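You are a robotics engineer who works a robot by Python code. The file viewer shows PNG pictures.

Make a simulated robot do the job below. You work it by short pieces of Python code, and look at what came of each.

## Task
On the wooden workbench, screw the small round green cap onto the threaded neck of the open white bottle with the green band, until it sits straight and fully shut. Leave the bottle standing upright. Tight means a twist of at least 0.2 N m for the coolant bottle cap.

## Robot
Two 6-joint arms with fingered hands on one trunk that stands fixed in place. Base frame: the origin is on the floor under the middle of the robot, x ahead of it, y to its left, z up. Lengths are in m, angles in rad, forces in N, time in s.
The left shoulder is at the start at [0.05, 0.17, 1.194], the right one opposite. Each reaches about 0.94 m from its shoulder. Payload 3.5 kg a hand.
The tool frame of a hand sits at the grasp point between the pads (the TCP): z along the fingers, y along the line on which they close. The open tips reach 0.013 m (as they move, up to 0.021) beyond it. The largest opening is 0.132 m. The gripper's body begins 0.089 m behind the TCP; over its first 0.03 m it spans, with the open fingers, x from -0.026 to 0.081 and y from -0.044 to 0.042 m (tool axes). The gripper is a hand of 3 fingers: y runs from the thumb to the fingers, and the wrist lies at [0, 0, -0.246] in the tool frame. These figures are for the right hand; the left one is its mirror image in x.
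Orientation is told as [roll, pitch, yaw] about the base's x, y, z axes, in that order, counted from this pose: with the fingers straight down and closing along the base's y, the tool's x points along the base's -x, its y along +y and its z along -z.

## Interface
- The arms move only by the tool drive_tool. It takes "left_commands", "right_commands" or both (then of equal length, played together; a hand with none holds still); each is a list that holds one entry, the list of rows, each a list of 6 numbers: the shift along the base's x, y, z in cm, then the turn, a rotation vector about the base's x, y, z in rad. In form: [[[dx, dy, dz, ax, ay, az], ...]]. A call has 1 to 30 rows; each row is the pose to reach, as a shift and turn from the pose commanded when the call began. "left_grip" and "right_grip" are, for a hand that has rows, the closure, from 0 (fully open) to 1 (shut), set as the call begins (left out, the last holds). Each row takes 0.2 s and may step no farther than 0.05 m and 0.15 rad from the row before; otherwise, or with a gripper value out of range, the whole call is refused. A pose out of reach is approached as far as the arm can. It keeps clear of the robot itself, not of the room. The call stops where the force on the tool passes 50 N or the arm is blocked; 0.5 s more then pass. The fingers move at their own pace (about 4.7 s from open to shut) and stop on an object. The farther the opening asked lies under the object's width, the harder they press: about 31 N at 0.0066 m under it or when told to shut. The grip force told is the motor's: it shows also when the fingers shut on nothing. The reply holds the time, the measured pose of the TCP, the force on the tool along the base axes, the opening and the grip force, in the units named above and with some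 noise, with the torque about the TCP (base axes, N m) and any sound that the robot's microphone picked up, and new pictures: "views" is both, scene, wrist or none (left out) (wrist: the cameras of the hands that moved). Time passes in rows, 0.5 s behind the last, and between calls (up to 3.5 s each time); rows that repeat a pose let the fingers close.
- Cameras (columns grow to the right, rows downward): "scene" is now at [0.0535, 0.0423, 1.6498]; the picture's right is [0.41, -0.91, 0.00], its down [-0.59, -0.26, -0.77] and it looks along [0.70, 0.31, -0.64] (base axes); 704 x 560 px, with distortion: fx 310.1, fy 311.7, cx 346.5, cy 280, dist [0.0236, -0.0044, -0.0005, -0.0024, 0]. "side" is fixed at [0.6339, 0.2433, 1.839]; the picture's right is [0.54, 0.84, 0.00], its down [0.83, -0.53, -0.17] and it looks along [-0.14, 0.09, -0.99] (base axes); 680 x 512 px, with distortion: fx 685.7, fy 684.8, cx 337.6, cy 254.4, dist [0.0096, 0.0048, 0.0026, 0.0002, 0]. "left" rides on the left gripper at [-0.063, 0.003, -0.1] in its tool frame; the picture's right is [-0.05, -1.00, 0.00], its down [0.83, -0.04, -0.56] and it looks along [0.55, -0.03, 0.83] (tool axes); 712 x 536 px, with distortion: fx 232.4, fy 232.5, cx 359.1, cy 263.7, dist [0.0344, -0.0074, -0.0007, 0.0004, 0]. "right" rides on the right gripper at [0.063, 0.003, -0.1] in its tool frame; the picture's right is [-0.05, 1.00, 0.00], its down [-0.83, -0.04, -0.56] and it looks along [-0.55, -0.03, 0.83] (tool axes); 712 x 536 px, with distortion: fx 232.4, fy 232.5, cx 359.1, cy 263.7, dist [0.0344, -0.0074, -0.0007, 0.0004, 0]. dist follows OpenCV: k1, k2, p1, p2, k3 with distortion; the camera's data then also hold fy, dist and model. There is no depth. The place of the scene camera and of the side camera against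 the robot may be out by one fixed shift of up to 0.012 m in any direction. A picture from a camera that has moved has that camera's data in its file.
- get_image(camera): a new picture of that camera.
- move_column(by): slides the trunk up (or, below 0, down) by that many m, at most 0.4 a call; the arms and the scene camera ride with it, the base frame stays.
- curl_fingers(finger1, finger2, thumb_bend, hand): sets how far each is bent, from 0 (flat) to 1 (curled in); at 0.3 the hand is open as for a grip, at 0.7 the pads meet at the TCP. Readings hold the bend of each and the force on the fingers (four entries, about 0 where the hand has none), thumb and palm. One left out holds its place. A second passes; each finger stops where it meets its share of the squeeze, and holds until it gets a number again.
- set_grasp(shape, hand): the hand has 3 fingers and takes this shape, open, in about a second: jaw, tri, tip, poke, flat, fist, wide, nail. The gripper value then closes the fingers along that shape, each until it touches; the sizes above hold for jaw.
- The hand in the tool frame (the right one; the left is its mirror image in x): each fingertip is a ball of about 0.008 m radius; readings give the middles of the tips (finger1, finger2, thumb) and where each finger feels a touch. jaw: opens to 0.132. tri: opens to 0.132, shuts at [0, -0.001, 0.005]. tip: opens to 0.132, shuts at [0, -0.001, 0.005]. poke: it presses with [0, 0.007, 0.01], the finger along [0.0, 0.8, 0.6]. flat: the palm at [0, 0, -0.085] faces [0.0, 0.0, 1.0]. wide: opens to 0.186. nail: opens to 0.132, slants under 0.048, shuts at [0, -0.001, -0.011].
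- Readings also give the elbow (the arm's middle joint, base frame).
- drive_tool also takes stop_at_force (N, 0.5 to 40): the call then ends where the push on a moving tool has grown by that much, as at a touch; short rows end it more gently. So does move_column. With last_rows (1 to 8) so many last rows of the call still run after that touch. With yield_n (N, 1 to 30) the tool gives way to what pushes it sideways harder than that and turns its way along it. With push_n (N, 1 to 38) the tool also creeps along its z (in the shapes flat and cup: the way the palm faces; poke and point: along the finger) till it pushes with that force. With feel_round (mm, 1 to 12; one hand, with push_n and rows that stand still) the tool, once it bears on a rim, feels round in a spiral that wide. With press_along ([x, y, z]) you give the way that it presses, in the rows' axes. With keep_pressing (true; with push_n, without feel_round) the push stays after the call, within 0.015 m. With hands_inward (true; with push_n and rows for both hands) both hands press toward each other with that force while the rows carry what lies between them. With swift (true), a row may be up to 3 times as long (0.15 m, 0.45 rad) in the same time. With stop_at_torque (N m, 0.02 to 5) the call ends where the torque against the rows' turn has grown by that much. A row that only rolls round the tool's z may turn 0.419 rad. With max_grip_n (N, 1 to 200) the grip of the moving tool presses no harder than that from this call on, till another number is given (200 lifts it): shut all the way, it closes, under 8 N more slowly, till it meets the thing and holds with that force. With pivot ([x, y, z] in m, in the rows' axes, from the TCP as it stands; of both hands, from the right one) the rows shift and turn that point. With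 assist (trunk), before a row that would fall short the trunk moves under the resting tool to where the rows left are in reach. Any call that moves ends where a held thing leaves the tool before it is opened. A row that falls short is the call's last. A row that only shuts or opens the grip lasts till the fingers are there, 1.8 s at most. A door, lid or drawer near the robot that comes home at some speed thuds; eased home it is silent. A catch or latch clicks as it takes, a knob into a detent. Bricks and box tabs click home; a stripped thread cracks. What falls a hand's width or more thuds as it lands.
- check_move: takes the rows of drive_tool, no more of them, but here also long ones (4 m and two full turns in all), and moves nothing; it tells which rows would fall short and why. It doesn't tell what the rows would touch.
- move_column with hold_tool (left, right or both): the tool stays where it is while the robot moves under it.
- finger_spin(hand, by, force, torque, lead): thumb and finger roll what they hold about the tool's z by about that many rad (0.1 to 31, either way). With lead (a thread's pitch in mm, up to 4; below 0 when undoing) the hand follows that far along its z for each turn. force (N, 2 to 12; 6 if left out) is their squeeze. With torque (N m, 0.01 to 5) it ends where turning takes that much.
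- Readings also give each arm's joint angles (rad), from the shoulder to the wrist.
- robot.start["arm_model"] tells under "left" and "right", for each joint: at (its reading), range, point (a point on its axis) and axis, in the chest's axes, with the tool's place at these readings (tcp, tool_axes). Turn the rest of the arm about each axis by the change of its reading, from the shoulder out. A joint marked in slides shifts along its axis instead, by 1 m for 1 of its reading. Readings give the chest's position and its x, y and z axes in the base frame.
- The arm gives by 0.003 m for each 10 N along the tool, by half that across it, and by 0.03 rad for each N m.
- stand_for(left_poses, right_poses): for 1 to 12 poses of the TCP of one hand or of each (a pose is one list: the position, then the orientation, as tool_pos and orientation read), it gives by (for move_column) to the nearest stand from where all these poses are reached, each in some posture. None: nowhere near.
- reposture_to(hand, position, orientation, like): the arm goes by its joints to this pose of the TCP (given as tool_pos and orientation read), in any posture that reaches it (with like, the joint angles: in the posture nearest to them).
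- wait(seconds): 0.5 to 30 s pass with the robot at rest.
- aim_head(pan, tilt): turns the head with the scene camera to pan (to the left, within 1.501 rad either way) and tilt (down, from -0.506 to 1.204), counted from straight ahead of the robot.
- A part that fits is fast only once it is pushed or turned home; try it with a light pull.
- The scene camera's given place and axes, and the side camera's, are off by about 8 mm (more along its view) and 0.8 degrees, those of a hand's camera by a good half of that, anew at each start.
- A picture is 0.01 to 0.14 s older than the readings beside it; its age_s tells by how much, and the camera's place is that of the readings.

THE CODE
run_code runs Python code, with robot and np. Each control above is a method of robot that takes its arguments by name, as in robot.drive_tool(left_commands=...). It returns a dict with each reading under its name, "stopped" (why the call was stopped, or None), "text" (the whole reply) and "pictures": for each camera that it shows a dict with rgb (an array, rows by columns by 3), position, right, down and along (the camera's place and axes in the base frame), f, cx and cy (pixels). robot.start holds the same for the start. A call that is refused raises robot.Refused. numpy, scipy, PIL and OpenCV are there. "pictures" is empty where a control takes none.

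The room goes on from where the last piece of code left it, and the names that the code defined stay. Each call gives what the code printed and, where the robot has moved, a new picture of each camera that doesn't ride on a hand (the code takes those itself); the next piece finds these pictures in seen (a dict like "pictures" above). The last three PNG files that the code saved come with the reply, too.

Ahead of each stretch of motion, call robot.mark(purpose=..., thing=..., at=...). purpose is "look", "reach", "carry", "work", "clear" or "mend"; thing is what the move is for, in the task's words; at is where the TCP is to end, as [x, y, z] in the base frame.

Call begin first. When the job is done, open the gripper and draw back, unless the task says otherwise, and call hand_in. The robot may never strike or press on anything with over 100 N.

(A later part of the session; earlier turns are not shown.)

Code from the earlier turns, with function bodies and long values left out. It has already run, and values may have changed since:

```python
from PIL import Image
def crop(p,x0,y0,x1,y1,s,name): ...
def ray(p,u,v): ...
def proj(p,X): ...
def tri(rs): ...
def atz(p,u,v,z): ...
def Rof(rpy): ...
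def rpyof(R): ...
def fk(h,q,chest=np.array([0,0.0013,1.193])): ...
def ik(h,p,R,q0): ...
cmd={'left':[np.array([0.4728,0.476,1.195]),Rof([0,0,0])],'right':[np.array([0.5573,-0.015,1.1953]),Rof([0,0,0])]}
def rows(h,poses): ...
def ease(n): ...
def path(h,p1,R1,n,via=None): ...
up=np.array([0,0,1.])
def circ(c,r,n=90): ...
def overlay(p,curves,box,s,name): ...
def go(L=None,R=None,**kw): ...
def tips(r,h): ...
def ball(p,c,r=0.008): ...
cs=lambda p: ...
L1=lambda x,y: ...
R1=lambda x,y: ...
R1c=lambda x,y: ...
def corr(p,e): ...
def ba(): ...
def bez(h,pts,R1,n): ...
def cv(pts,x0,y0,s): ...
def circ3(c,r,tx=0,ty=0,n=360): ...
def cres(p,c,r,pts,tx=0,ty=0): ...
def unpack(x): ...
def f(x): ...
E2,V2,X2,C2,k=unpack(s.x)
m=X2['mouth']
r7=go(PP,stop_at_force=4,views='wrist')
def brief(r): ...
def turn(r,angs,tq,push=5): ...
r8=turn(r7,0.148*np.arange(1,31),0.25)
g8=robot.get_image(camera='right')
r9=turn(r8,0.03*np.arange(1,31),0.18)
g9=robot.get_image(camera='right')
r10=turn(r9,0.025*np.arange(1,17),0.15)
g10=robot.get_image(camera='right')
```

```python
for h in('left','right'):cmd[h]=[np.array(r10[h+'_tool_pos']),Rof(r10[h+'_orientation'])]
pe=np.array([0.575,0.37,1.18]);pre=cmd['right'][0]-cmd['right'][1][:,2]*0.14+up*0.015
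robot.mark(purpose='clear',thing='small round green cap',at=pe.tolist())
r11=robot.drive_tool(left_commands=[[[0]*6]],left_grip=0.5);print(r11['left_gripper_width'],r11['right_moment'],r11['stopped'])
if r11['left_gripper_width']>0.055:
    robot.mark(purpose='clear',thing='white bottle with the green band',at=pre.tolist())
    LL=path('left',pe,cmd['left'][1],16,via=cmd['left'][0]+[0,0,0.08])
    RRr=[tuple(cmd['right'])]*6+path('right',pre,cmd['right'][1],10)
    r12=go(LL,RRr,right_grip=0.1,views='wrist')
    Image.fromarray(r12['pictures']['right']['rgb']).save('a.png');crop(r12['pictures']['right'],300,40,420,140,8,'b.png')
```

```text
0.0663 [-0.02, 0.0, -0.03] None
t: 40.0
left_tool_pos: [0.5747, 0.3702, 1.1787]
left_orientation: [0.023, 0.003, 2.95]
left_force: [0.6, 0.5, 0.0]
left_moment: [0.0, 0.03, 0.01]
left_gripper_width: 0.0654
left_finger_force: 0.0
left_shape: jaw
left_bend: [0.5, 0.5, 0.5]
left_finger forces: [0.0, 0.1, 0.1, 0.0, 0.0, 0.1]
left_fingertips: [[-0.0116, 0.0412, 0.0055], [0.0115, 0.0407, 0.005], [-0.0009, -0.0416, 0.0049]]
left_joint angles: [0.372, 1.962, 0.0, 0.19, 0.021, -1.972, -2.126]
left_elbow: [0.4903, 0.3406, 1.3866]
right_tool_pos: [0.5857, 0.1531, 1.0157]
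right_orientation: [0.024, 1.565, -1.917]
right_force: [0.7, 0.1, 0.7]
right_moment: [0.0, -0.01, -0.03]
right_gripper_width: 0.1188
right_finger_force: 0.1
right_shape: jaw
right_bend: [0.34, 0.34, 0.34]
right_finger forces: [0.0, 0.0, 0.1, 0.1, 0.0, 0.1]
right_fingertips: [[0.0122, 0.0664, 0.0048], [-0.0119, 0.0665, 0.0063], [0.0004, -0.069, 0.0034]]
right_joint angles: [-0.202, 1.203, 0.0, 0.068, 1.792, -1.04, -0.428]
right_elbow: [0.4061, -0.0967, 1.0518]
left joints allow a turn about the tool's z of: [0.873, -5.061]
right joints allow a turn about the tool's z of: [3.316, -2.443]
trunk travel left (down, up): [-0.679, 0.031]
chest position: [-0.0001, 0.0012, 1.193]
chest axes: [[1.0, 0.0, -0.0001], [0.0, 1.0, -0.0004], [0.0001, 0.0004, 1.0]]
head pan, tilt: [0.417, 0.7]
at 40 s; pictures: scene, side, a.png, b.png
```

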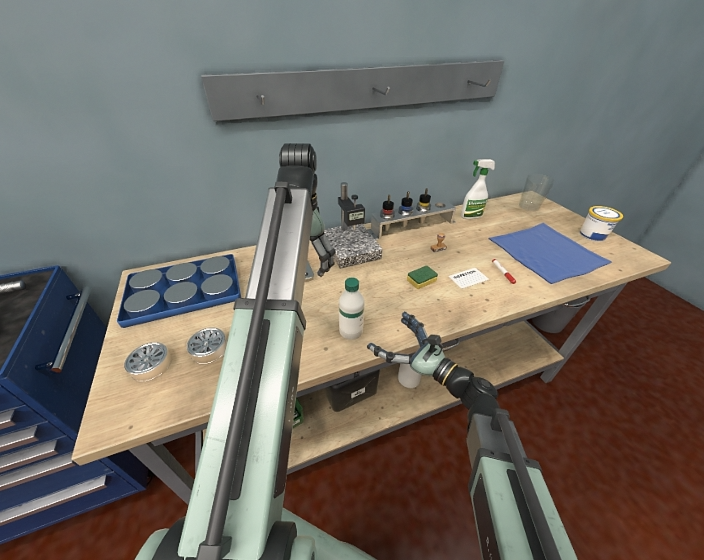

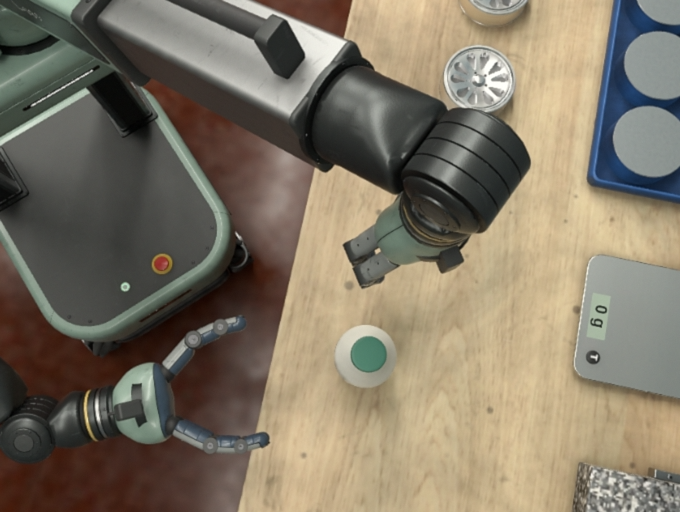

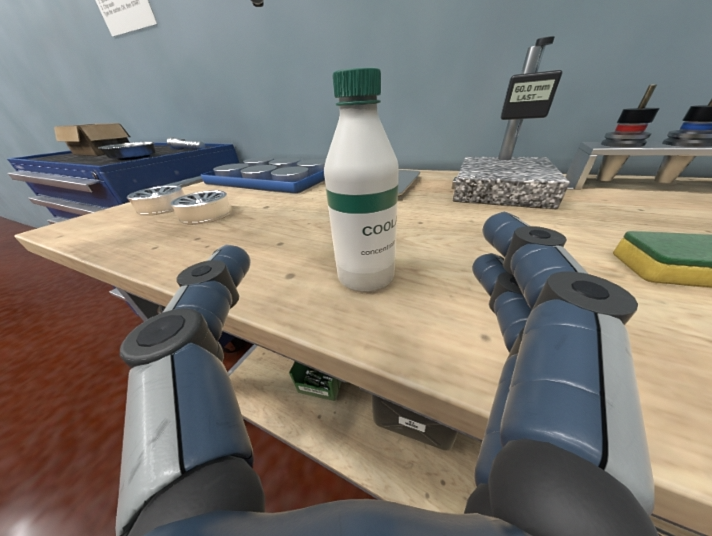

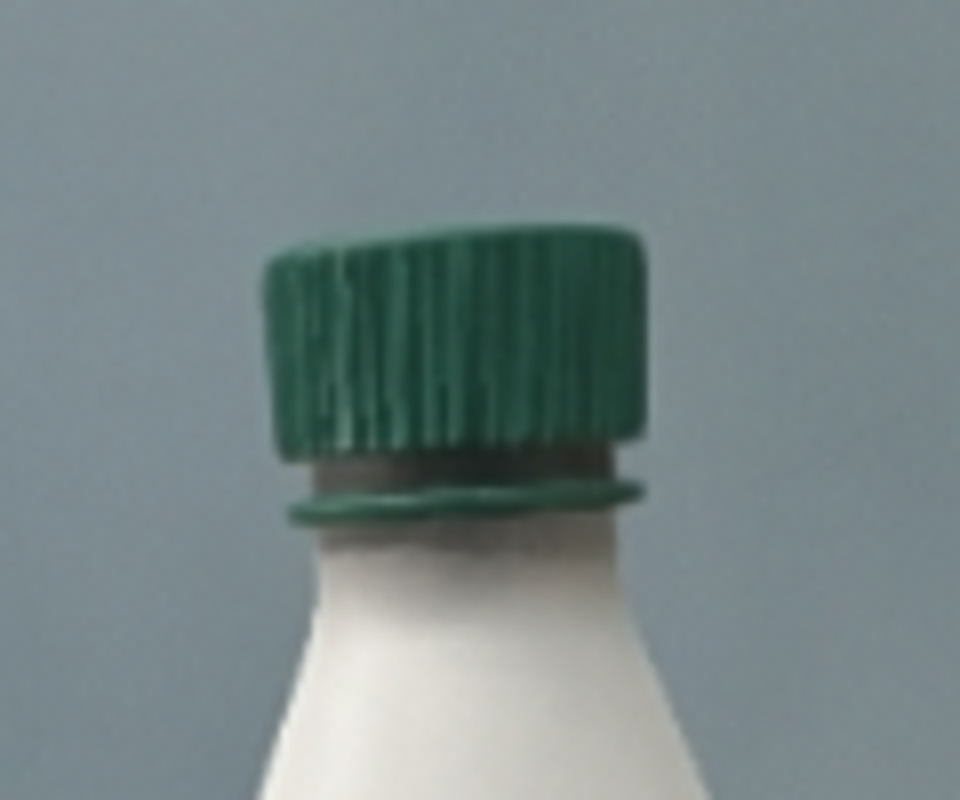

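```python
pc=corr(r12['pictures']['right'],E2['right'])
def zat(p,uv,c,off=0):
    o,d=ray(p,*uv);return o[2]+d[2]*(np.linalg.norm(c[:2]-o[:2])-off)/np.linalg.norm(d[:2])
c=np.array([.6362,.2838])
zr=zat(pc,cv([467,503],300,40,8),c);zt_=zat(pc,cv([456,228],300,40,8),c,.0178);zb=zat(pc,cv([463,451],300,40,8),c)
zr0=zat(C2['r1'],R1c(467,456),m);zm0=zat(C2['r1'],R1c(455,160),m,.0161)
print('above ring: cap top',zt_-zr,'cap bottom',zb-zr,'mouth',zm0-zr0)
```

```text
above ring: cap top 0.019810281230219662 cap bottom 0.0043136489905839515 mouth 0.016787086391830908
at 40 s; pictures: none, as the robot has not moved
```

Request:
hand_in()

```text
Handed in.
```

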